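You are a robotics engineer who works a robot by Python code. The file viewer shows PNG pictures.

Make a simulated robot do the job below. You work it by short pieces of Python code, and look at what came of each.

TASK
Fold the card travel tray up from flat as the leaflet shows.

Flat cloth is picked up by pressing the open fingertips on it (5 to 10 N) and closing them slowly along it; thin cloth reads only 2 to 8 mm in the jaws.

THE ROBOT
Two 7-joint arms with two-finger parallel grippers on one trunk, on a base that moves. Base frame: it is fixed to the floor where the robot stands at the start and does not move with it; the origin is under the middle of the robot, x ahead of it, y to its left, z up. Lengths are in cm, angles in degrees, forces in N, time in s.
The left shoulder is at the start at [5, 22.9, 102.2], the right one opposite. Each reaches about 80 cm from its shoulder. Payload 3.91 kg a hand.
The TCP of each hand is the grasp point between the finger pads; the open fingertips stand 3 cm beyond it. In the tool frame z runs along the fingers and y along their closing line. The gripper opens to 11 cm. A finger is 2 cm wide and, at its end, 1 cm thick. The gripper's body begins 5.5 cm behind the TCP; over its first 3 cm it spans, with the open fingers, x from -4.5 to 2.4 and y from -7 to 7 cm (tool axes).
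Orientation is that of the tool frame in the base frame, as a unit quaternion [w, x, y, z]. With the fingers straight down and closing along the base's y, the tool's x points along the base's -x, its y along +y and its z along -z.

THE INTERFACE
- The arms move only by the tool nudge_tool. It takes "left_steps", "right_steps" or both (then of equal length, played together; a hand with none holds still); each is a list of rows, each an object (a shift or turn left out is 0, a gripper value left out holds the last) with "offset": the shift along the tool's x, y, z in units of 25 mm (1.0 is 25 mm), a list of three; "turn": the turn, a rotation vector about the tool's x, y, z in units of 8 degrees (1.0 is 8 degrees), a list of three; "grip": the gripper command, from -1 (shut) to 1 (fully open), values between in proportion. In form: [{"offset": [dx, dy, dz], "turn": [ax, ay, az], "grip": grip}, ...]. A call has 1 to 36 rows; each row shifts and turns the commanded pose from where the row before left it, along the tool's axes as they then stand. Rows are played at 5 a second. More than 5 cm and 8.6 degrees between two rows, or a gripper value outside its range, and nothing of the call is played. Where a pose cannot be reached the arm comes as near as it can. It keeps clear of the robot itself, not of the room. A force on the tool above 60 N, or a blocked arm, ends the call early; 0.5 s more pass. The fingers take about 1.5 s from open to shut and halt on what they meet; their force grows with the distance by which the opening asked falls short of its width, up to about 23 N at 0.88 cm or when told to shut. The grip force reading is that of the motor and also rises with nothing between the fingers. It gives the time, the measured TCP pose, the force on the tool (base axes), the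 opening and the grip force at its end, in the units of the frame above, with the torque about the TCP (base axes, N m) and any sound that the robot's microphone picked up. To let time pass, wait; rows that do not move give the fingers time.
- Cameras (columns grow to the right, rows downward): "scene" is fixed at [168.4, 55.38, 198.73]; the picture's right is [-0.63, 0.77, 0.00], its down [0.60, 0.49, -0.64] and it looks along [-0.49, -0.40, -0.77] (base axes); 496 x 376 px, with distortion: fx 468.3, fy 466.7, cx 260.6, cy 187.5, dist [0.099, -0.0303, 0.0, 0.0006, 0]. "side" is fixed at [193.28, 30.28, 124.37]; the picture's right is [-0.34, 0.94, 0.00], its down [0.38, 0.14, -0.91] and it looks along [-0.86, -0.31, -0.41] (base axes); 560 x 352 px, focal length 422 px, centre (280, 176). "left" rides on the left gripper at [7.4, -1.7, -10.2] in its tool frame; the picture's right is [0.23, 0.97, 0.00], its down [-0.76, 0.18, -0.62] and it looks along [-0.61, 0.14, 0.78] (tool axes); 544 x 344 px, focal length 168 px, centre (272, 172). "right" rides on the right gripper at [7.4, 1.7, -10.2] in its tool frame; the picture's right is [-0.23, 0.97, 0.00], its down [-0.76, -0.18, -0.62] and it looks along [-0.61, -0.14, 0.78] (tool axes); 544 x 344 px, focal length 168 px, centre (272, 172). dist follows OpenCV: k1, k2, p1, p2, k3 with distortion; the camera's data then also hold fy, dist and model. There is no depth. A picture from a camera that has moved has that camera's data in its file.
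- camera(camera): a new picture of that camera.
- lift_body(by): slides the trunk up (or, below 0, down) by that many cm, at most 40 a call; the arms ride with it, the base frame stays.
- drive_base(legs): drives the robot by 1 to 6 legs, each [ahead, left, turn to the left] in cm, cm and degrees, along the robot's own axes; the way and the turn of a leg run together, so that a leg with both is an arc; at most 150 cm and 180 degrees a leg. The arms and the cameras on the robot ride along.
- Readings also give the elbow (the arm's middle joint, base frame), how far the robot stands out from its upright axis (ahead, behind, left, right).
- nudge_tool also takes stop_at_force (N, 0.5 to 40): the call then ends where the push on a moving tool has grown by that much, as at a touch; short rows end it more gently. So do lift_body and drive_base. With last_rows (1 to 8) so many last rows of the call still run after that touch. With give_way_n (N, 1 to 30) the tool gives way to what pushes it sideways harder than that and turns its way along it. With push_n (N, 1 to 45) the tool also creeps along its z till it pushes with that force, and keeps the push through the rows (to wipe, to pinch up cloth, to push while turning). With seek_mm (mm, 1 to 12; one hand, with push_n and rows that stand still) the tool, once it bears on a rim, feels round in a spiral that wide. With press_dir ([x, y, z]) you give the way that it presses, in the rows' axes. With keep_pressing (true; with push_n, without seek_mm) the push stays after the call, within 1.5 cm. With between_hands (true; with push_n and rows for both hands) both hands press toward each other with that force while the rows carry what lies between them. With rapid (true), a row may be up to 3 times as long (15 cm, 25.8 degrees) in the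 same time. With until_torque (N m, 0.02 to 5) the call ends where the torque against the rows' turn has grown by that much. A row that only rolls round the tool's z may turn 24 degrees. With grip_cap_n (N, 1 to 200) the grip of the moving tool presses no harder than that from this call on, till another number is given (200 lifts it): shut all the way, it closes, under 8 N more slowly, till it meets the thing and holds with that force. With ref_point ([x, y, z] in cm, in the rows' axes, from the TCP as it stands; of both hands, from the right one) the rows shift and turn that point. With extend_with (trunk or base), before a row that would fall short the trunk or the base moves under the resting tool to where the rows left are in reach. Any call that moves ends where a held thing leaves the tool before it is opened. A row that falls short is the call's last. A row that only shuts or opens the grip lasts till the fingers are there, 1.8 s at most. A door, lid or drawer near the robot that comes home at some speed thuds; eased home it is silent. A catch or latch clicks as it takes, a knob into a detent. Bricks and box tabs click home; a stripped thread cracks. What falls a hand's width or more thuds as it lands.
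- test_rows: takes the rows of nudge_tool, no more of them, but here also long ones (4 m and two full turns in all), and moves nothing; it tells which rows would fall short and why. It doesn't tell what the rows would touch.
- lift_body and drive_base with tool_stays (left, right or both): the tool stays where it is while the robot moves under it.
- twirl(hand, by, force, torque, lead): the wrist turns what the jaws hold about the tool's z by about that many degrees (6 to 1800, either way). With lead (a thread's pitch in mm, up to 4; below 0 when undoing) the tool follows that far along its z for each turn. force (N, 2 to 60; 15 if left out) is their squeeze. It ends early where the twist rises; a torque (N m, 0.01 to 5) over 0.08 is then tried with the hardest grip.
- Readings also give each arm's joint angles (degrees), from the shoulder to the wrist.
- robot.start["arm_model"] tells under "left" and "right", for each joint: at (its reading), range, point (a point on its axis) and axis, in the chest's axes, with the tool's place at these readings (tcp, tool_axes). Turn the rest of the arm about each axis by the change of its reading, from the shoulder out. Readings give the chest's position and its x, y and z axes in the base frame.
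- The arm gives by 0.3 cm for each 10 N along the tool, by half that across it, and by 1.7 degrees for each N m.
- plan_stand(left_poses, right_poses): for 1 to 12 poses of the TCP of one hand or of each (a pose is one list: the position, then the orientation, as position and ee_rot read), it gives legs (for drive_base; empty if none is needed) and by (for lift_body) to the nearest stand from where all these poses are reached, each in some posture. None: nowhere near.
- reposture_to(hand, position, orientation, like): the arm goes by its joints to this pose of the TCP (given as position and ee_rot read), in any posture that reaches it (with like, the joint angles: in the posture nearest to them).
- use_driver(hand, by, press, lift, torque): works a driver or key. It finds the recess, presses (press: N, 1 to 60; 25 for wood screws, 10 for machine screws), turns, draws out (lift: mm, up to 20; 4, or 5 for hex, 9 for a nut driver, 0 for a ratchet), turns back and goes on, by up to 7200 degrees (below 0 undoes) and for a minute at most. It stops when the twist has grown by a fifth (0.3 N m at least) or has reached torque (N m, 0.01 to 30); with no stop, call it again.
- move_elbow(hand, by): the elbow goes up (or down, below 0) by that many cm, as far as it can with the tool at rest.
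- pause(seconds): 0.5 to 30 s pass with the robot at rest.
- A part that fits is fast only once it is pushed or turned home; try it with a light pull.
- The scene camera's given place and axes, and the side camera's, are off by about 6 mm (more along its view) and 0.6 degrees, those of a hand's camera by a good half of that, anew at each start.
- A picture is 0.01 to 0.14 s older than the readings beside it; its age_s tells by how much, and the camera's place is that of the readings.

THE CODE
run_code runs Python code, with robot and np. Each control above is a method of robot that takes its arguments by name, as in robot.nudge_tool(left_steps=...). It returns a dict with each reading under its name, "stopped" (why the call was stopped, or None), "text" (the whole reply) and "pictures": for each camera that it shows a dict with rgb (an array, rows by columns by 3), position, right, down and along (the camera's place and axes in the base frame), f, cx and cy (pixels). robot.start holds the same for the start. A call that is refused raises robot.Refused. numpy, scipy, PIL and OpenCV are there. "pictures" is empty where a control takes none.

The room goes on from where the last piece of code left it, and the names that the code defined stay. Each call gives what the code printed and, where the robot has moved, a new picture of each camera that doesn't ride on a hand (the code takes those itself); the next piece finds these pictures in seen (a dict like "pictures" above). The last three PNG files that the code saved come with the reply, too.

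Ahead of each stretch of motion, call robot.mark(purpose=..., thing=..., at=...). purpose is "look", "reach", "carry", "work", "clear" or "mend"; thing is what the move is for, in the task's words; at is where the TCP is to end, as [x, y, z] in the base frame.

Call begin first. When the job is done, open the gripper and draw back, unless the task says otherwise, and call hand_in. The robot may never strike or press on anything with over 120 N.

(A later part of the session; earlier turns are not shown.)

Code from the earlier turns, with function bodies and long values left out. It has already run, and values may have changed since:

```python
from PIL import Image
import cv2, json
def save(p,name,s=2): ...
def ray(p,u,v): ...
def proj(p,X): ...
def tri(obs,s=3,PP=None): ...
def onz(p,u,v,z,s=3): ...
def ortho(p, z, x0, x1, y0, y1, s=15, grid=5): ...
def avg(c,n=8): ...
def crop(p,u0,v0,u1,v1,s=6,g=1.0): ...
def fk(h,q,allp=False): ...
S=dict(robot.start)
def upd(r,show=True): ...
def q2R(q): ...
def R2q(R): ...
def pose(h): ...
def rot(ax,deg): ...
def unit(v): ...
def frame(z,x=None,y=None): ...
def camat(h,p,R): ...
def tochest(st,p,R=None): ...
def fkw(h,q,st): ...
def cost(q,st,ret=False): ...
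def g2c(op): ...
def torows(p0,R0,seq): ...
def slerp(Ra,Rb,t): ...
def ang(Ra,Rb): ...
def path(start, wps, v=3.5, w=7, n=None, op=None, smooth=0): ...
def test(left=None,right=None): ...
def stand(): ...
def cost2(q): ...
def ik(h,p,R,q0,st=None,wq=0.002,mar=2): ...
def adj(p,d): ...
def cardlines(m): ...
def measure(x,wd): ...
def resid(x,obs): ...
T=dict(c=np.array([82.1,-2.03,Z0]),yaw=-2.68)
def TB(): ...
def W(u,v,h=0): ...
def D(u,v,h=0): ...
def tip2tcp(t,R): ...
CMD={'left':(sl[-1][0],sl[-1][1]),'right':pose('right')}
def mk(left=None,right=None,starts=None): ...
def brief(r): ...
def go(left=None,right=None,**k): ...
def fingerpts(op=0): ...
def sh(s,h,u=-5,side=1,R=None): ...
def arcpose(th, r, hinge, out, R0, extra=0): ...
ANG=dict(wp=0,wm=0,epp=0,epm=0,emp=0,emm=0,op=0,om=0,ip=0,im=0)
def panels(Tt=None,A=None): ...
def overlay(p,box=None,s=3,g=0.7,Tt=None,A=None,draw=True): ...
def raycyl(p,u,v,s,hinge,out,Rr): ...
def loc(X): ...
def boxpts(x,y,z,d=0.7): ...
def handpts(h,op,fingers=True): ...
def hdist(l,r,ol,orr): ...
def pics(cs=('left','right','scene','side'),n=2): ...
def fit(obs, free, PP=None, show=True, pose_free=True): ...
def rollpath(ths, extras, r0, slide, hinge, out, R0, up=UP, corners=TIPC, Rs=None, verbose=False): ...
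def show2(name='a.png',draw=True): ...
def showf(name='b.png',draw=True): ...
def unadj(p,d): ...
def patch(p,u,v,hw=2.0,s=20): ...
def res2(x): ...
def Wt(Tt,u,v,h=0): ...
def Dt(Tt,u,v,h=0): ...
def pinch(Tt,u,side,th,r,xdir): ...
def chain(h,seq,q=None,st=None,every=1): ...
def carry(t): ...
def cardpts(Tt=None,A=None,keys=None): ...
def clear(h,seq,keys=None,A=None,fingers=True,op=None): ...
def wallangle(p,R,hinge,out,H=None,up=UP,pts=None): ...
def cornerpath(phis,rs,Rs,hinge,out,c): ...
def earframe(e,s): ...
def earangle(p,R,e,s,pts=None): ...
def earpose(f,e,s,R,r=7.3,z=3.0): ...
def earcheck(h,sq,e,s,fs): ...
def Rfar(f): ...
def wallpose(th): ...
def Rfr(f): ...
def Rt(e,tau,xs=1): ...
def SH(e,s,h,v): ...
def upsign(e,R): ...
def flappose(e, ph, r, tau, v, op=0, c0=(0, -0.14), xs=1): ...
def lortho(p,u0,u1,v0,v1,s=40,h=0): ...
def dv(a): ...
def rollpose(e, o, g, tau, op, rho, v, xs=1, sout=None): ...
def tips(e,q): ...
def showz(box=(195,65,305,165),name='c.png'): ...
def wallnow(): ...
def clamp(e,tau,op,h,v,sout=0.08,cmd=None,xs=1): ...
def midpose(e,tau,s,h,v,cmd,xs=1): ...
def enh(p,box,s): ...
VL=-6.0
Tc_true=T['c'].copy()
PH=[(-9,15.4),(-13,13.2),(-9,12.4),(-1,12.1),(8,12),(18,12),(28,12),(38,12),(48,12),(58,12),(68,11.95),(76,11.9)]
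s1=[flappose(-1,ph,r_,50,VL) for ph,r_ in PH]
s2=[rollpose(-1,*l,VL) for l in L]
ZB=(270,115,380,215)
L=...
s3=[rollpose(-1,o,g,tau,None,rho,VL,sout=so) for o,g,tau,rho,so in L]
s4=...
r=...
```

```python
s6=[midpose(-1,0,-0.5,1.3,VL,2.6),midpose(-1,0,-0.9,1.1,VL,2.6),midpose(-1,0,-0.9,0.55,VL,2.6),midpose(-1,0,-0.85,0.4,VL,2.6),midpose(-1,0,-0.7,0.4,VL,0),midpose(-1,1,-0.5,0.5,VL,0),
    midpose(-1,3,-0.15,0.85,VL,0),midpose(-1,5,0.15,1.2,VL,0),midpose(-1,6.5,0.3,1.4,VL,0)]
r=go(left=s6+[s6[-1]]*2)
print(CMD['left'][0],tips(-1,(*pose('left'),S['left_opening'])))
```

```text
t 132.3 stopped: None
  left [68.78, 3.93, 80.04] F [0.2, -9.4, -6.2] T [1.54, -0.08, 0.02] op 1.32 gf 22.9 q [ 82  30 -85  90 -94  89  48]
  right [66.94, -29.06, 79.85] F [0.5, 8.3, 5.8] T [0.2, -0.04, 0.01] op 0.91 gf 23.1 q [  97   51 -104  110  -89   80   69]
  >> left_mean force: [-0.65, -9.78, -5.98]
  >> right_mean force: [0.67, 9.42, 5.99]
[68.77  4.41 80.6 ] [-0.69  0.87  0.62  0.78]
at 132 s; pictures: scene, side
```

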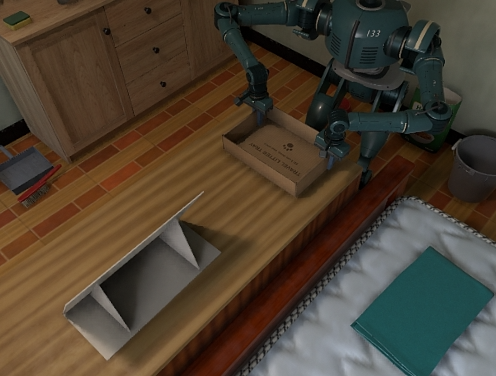

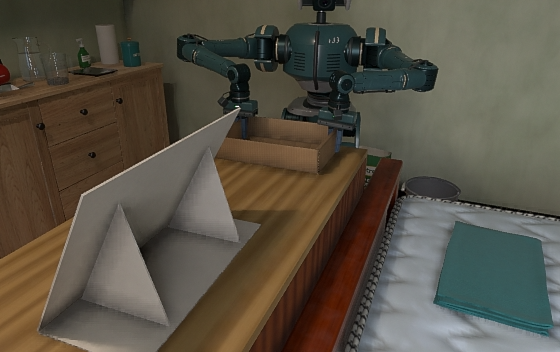

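```python
s7=[midpose(-1,4.3,0.2,1.35,VL,0),midpose(-1,2,0.1,1.2,VL,0),midpose(-1,0,0.0,1.0,VL,0)]
r=go(left=s7+[s7[-1]])
print(CMD['left'][0],tips(-1,(*pose('left'),S['left_opening'])))
if not r['stopped'] and S['left_opening']<1.02:
    h0=tips(-1,(*pose('left'),S['left_opening']))[1]
    s8=[midpose(-1,0,-0.2,h0+d,VL,0) for d in(0.1,-0.05,-0.3,-0.55,-0.75,-0.95)]
    robot.mark(purpose='work',thing='tabs at the left end of the card tray',at=s8[-1][0].tolist())
    r=go(left=s8+[s8[-1]]*2,grip_cap_n=9)
    print(CMD['left'][0],tips(-1,(*pose('left'),S['left_opening'])))
P3=pics(n=4);show2(draw=False);showz(ZB)
```

```text
t 133.2 stopped: None
  left [68.75, 3.65, 80.09] F [-0.1, 0.1, -0.6] T [-0.05, -0.09, 0.0] op 0.97 gf 22.7 q [ 83  28 -86  89 -96  91  50]
  right [66.96, -29.19, 79.87] F [-1.0, 2.9, 6.8] T [0.16, -0.2, -0.04] op 0.91 gf 23.2 q [  97   51 -104  110  -89   80   69]
[68.74  3.77 80.22] [-0.61  0.87  0.36  0.87]
t 134.9 stopped: None
  left [68.86, 3.53, 79.59] F [-1.3, 5.2, 12.0] T [0.08, -0.02, 0.01] op 0.95 gf 8.9 q [ 83  28 -86  89 -96  90  50]
  right [66.94, -29.44, 79.79] F [1.4, -0.3, 6.4] T [0.08, 0.02, -0.01] op 0.91 gf 23.2 q [  97   51 -104  110  -89   80   69]
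  >> left_mean force: [-1.97, 4.8, 11.86]
  >> right_mean force: [1.88, 0.46, 6.51]
  >> heard: click, click
[68.73  3.57 79.14] [-0.71  0.37  0.24  0.37]
at 135 s; pictures: scene, side, a.png, c.png
```

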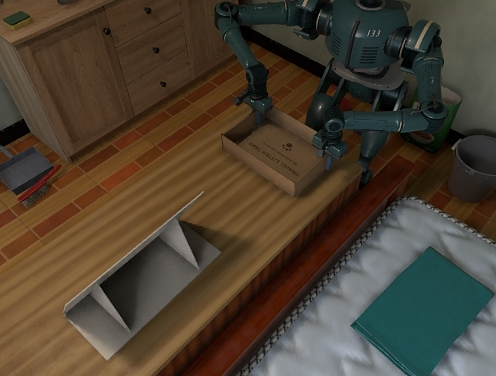

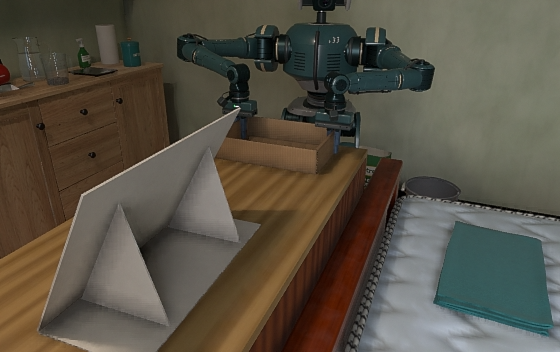

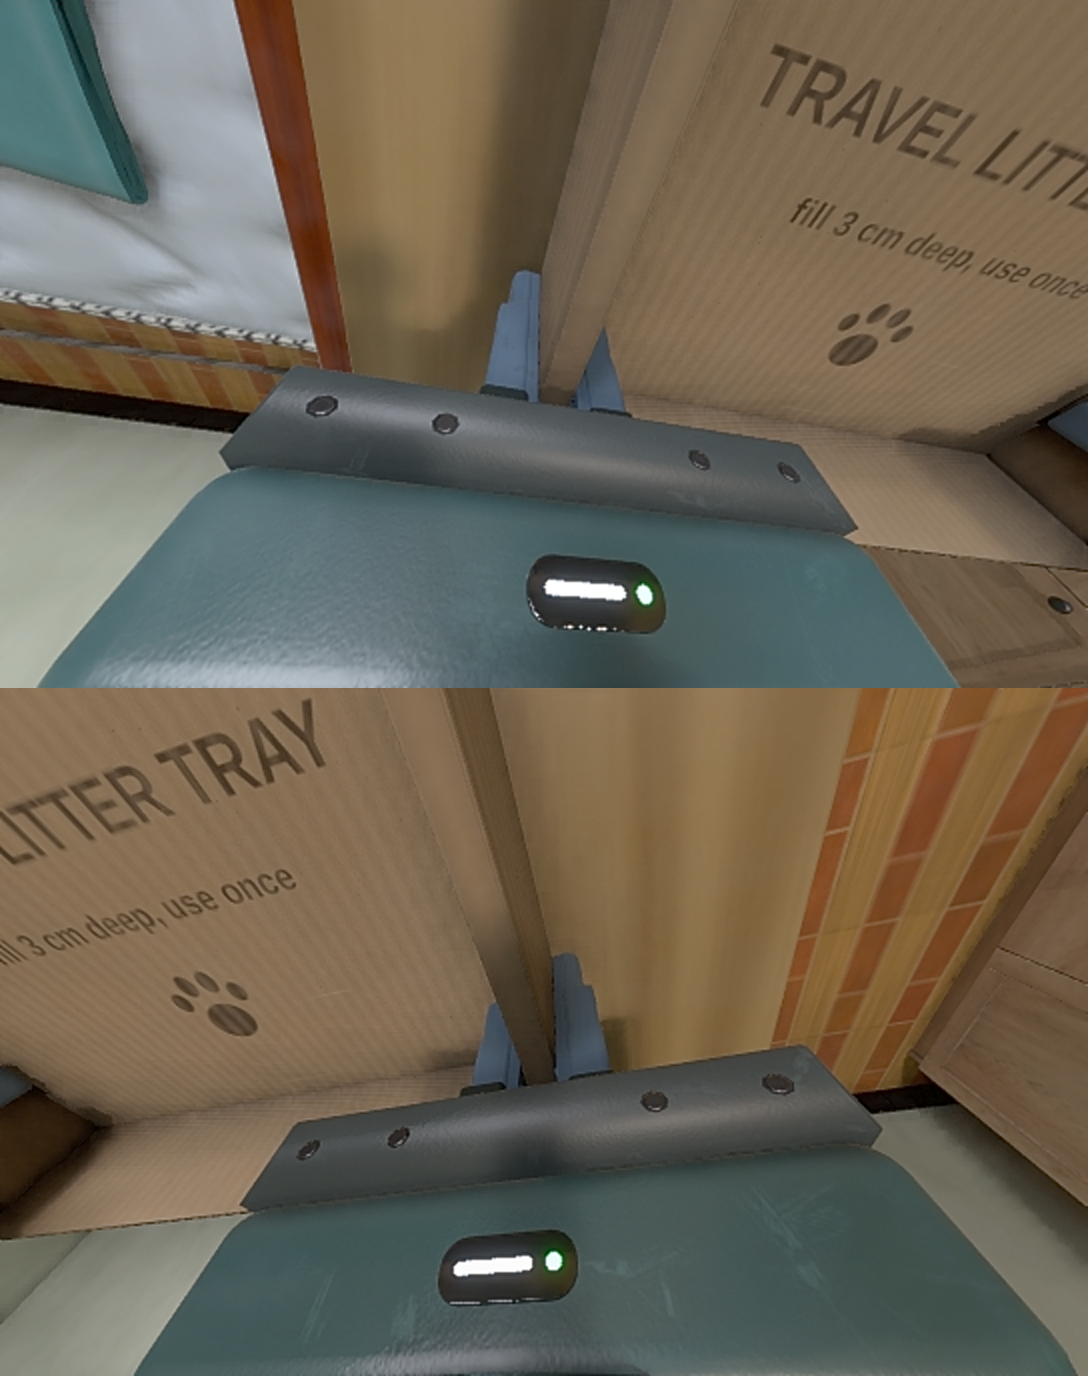

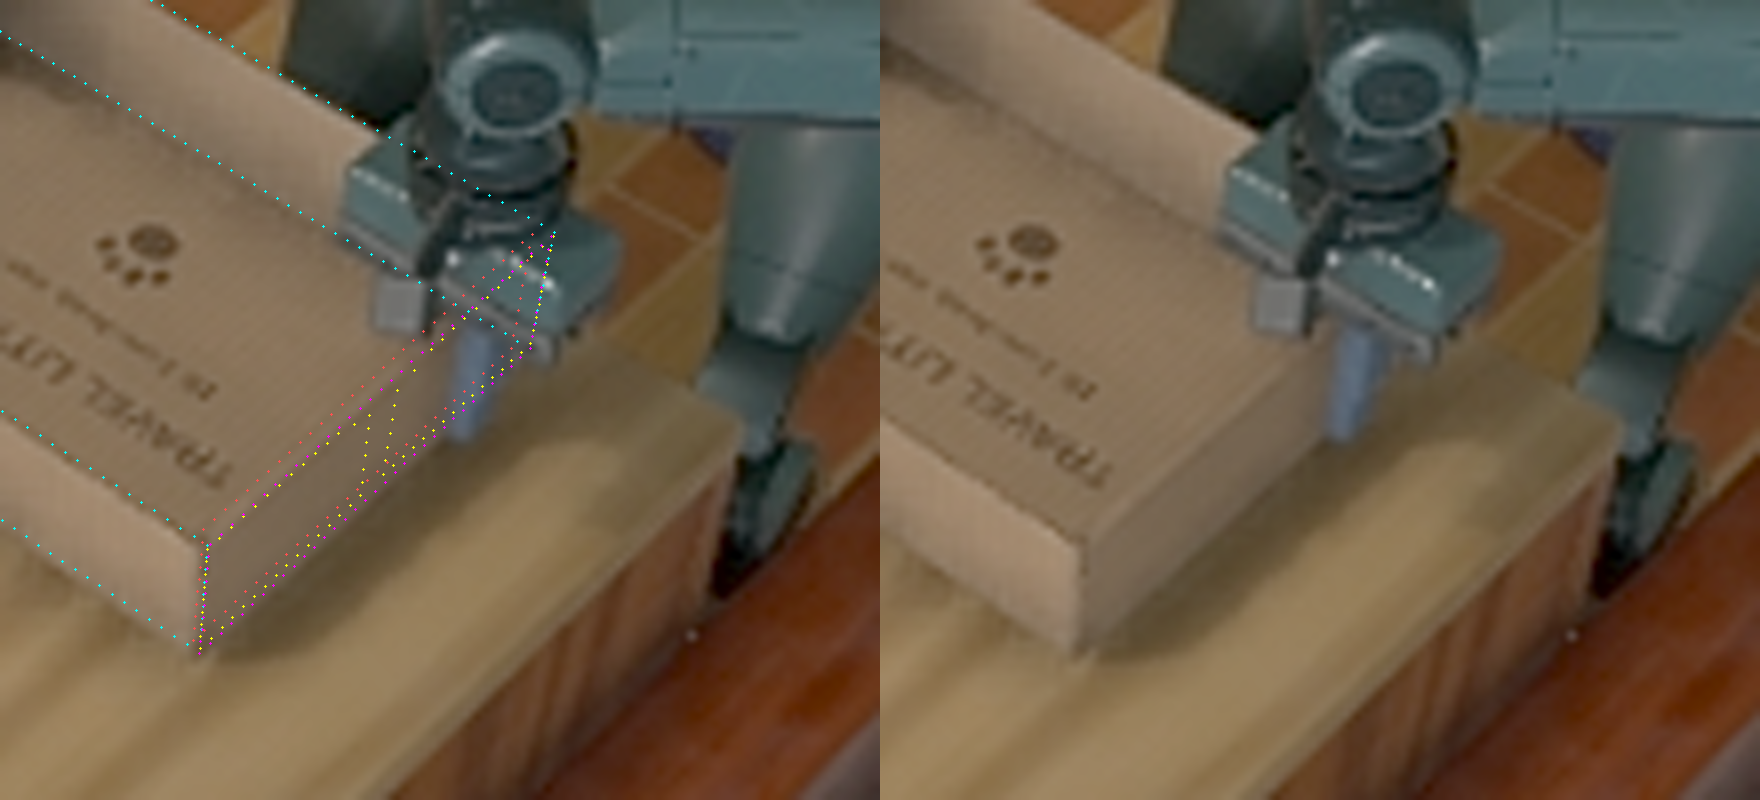

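```python
pl_,Rl_=CMD['left'];pr_,Rr_=CMD['right']
robot.mark(purpose='clear',thing='card travel tray',at=(pl_+[0,0,1]).tolist())
r=go(left=[(pl_+[0,0,0.3],Rl_,4.5),(pl_+[0,0,0.4],Rl_,4.5),(pl_+[0,0,0.45],Rl_,4.5)],right=[(pr_+[0,0,0.15],Rr_,4.5),(pr_+[0,0,0.2],Rr_,4.5),(pr_+[0,0,0.2],Rr_,4.5)])
P3=pics(n=4);show2(draw=False);showf(draw=False)
```

```text
t 135.9 stopped: None
  left [68.79, 3.54, 79.47] F [-0.3, -0.8, 0.0] T [0.0, -0.03, 0.03] op 4.54 gf 0.1 q [ 83  28 -86  90 -96  90  50]
  right [67.05, -29.4, 79.71] F [-0.2, 0.3, -0.1] T [-0.02, 0.01, 0.01] op 4.53 gf 0.0 q [  97   51 -104  110  -89   80   69]
at 136 s; pictures: scene, side, a.png, b.png
```

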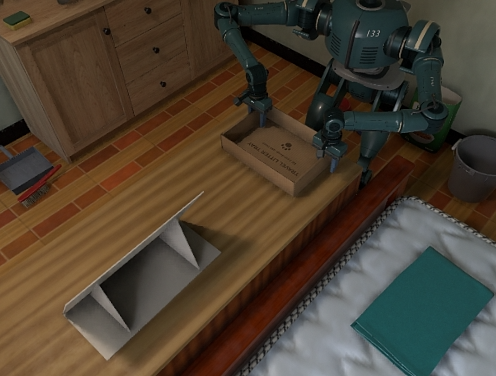

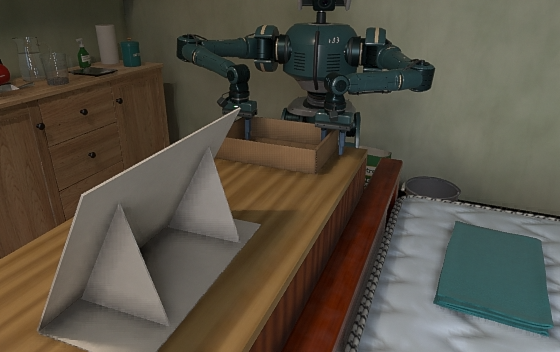

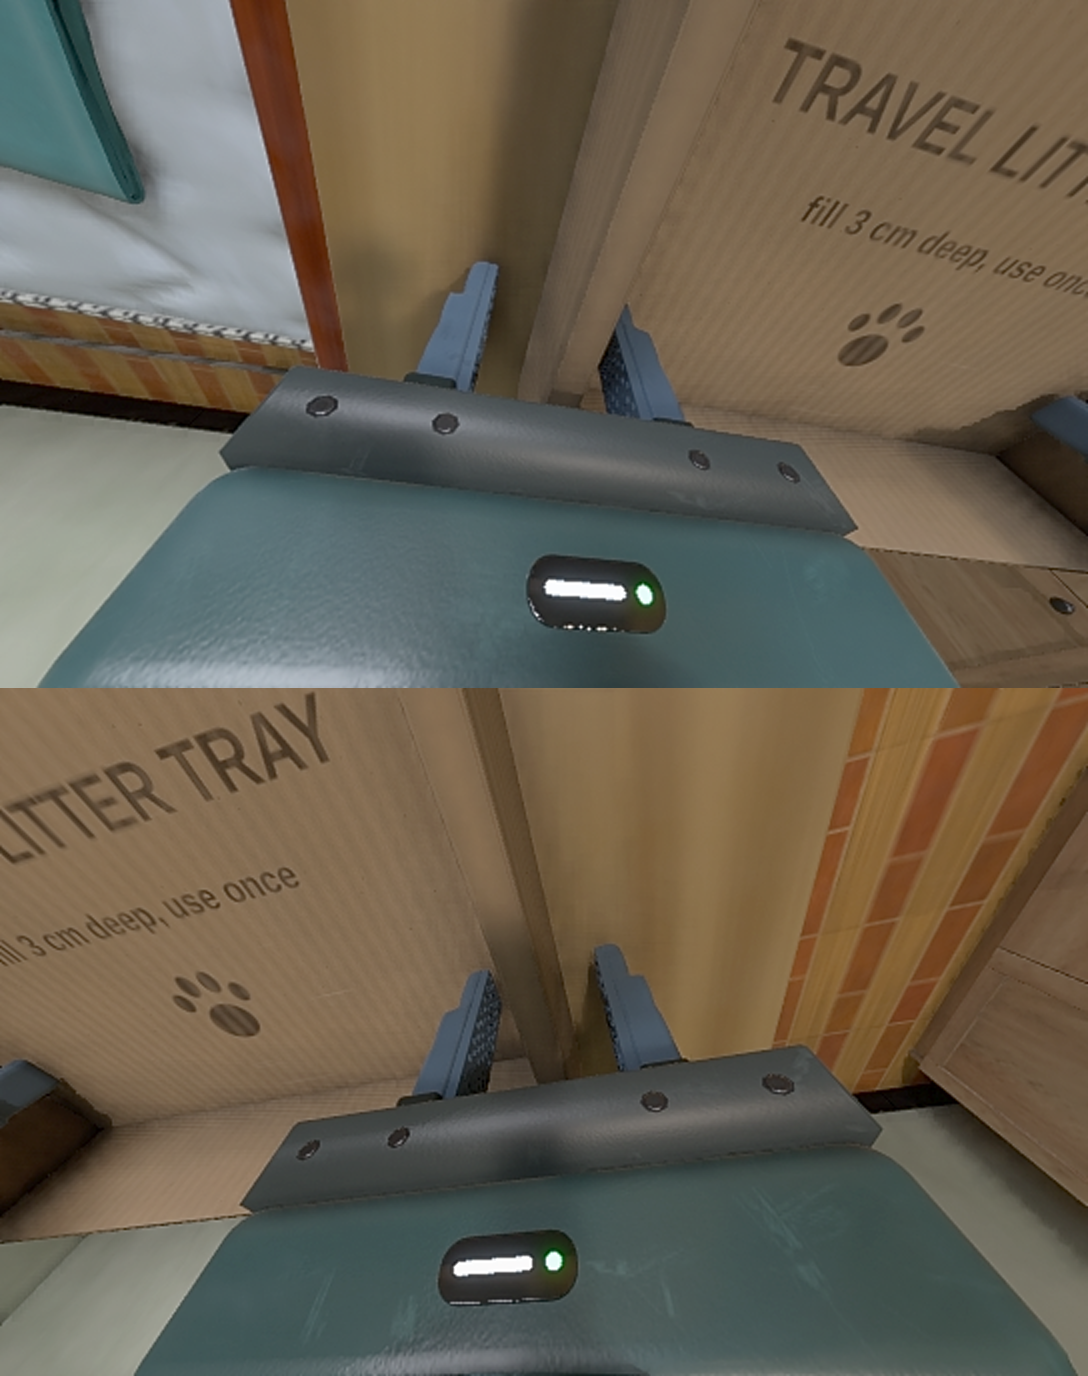

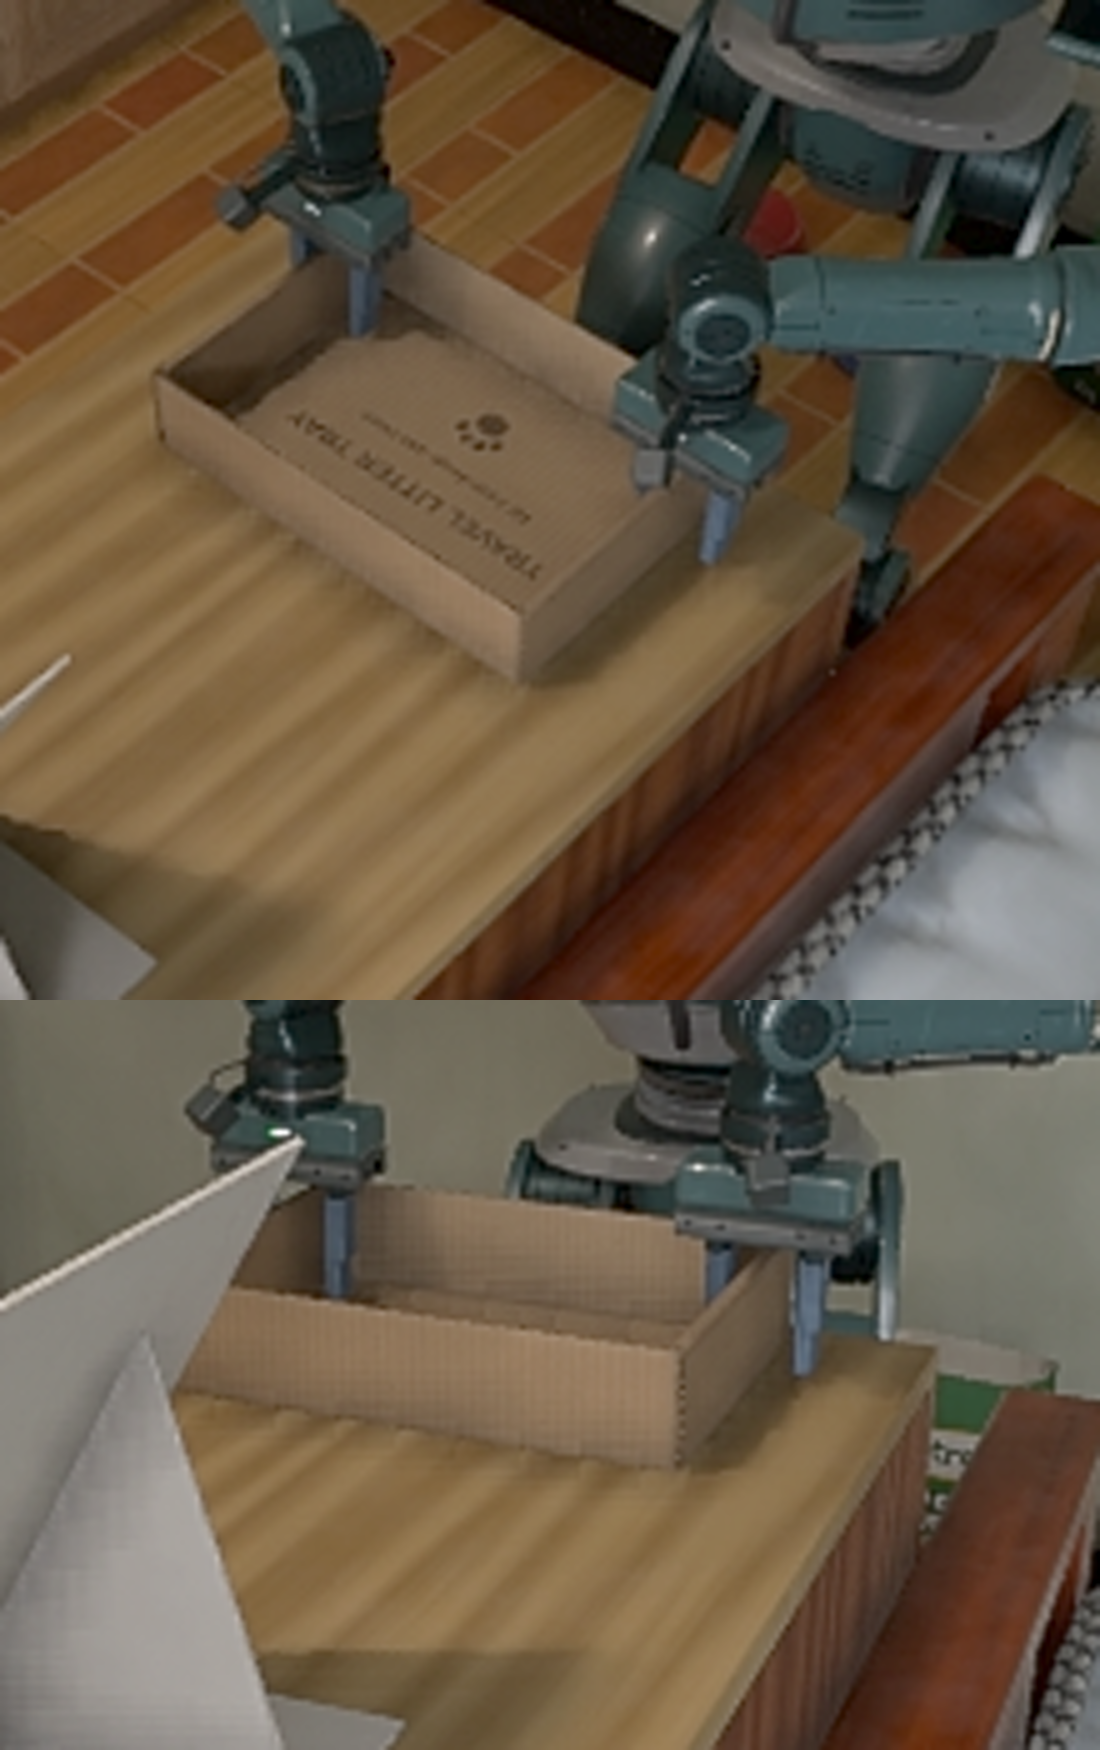

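```python
pl_,Rl_=CMD['left'];pr_,Rr_=CMD['right']
sl=path(CMD['left'],[(pl_+[0,0,10],Rl_),(pl_+[-6,1,19],Rl_)],op=11,smooth=1)
sr=path(CMD['right'],[(pr_+[0,0,10],Rr_),(pr_+[-4,-1,19],Rr_)],op=11,smooth=1,n=len(sl))
r=test(sl,sr)
if 'every row' in r['text']:
    robot.mark(purpose='clear',thing='card travel tray',at=sl[-1][0].tolist())
    r=go(sl,sr,grip_cap_n=200)
    Pb=pics(n=4)
    r=upd(robot.pause(seconds=3),False);brief(r)
    P3=pics(n=6);show2(draw=False);showf(draw=False)
    T['c']=Tc_true
    Image.fromarray(np.vstack([overlay(P3['left'],(200,0,500,200),4),overlay(P3['right'],(50,0,350,200),4)])).save('c.png')
    for c in('left','right'):
        a,b=[cv2.cvtColor(Q[c]['rgb'][:170],cv2.COLOR_RGB2GRAY) for Q in(Pb,P3)]
        fl=cv2.calcOpticalFlowFarneback(a,b,None,.5,2,21,3,5,1.2,0);print(c,'max image motion px',np.percentile(np.linalg.norm(fl,axis=-1),99.5).round(2))
```

```text
every row is in reach
t 137.6 stopped: None
  left [63.04, 4.47, 98.5] F [0.5, -0.2, 0.3] T [-0.01, -0.02, 0.01] op 10.98 gf 0.1 q [109  34 -87  98 -72 102  56]
  right [63.15, -30.44, 99.05] F [0.3, 0.1, 1.0] T [0.04, -0.05, 0.0] op 11.02 gf 0.0 q [117  53 -92 111 -68 102  70]
t 140.6 stopped: None
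  left [63.04, 4.46, 98.5] F [-0.1, -0.7, -0.7] T [-0.03, -0.02, 0.01] op 10.98 gf 0.1 q [109  34 -87  98 -72 102  56]
  right [63.29, -30.41, 98.93] F [0.3, 0.0, -0.5] T [-0.02, -0.02, -0.01] op 11.02 gf 0.1 q [117  53 -93 111 -68 102  70]
  >> left_mean force: [-0.01, 0.01, -0.02]
  >> right_mean force: [-0.05, 0.08, -0.06]
left max image motion px 0.58
right max image motion px 1.19
at 141 s; pictures: scene, side, a.png, b.png, c.png
```

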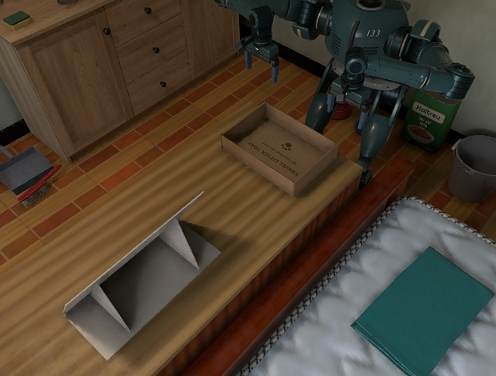

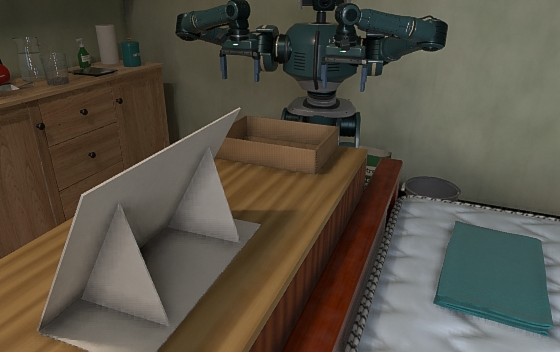

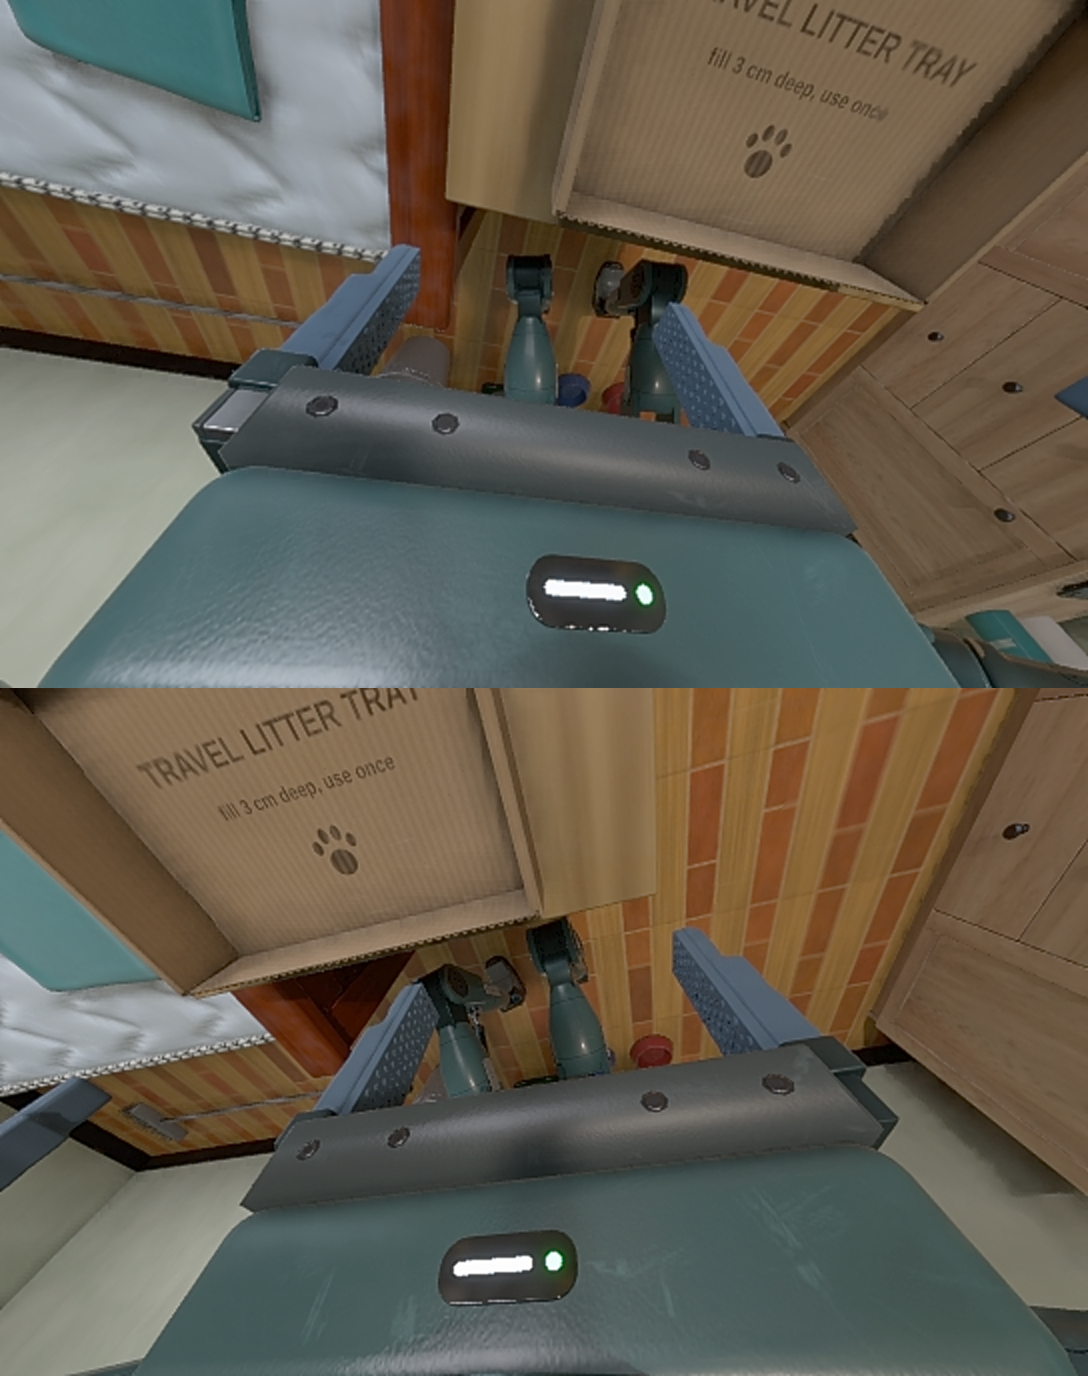

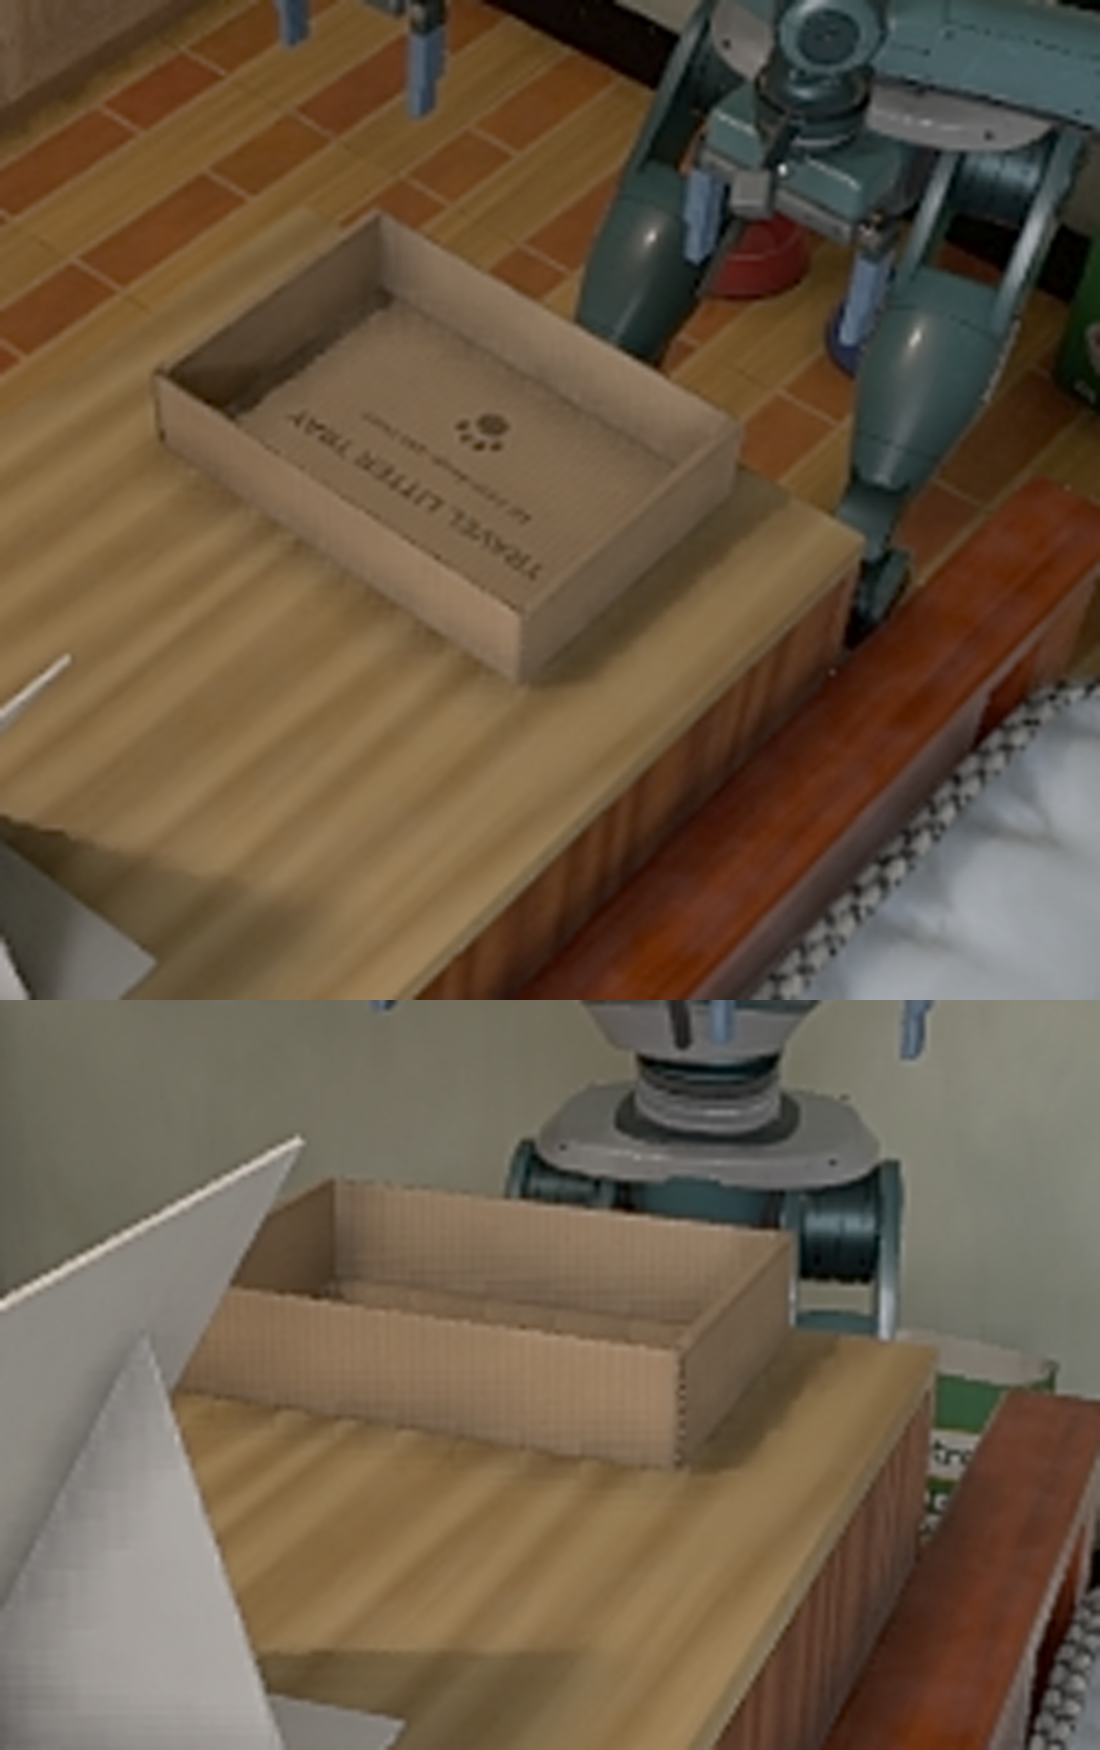

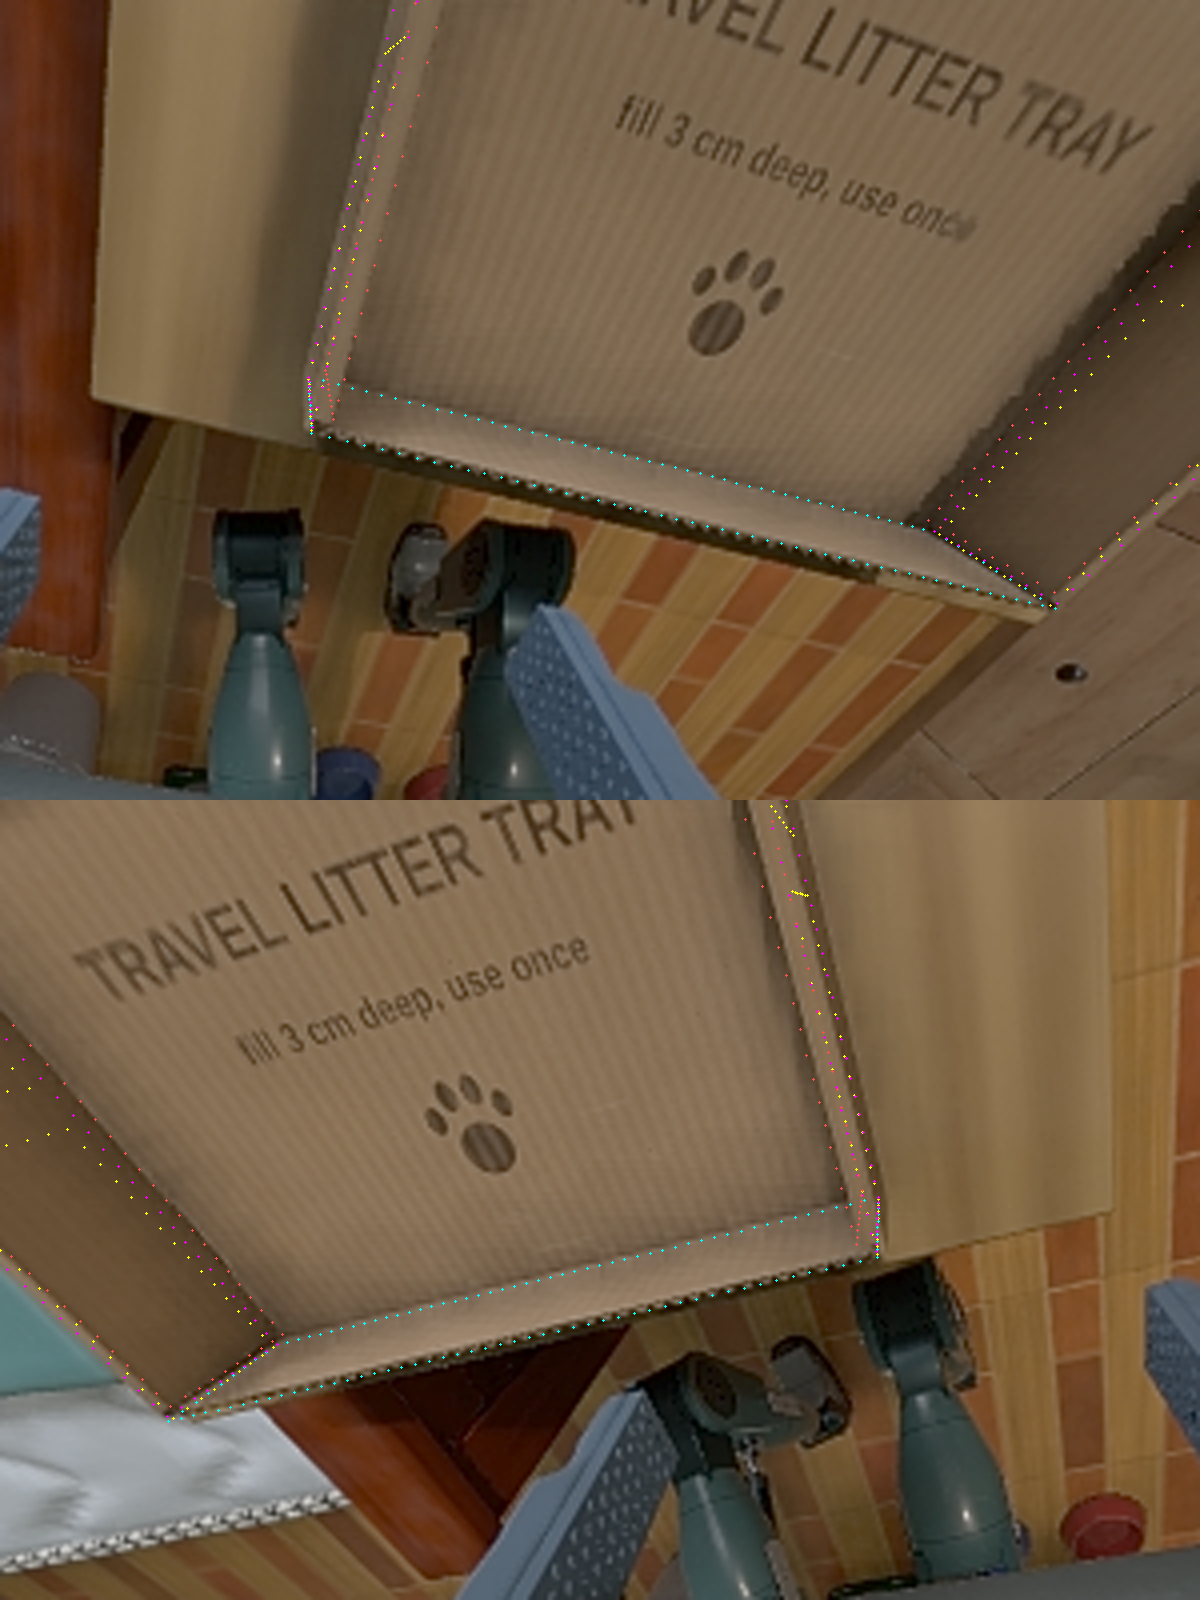

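Request:
hand_in()

```text
Handed in.
```

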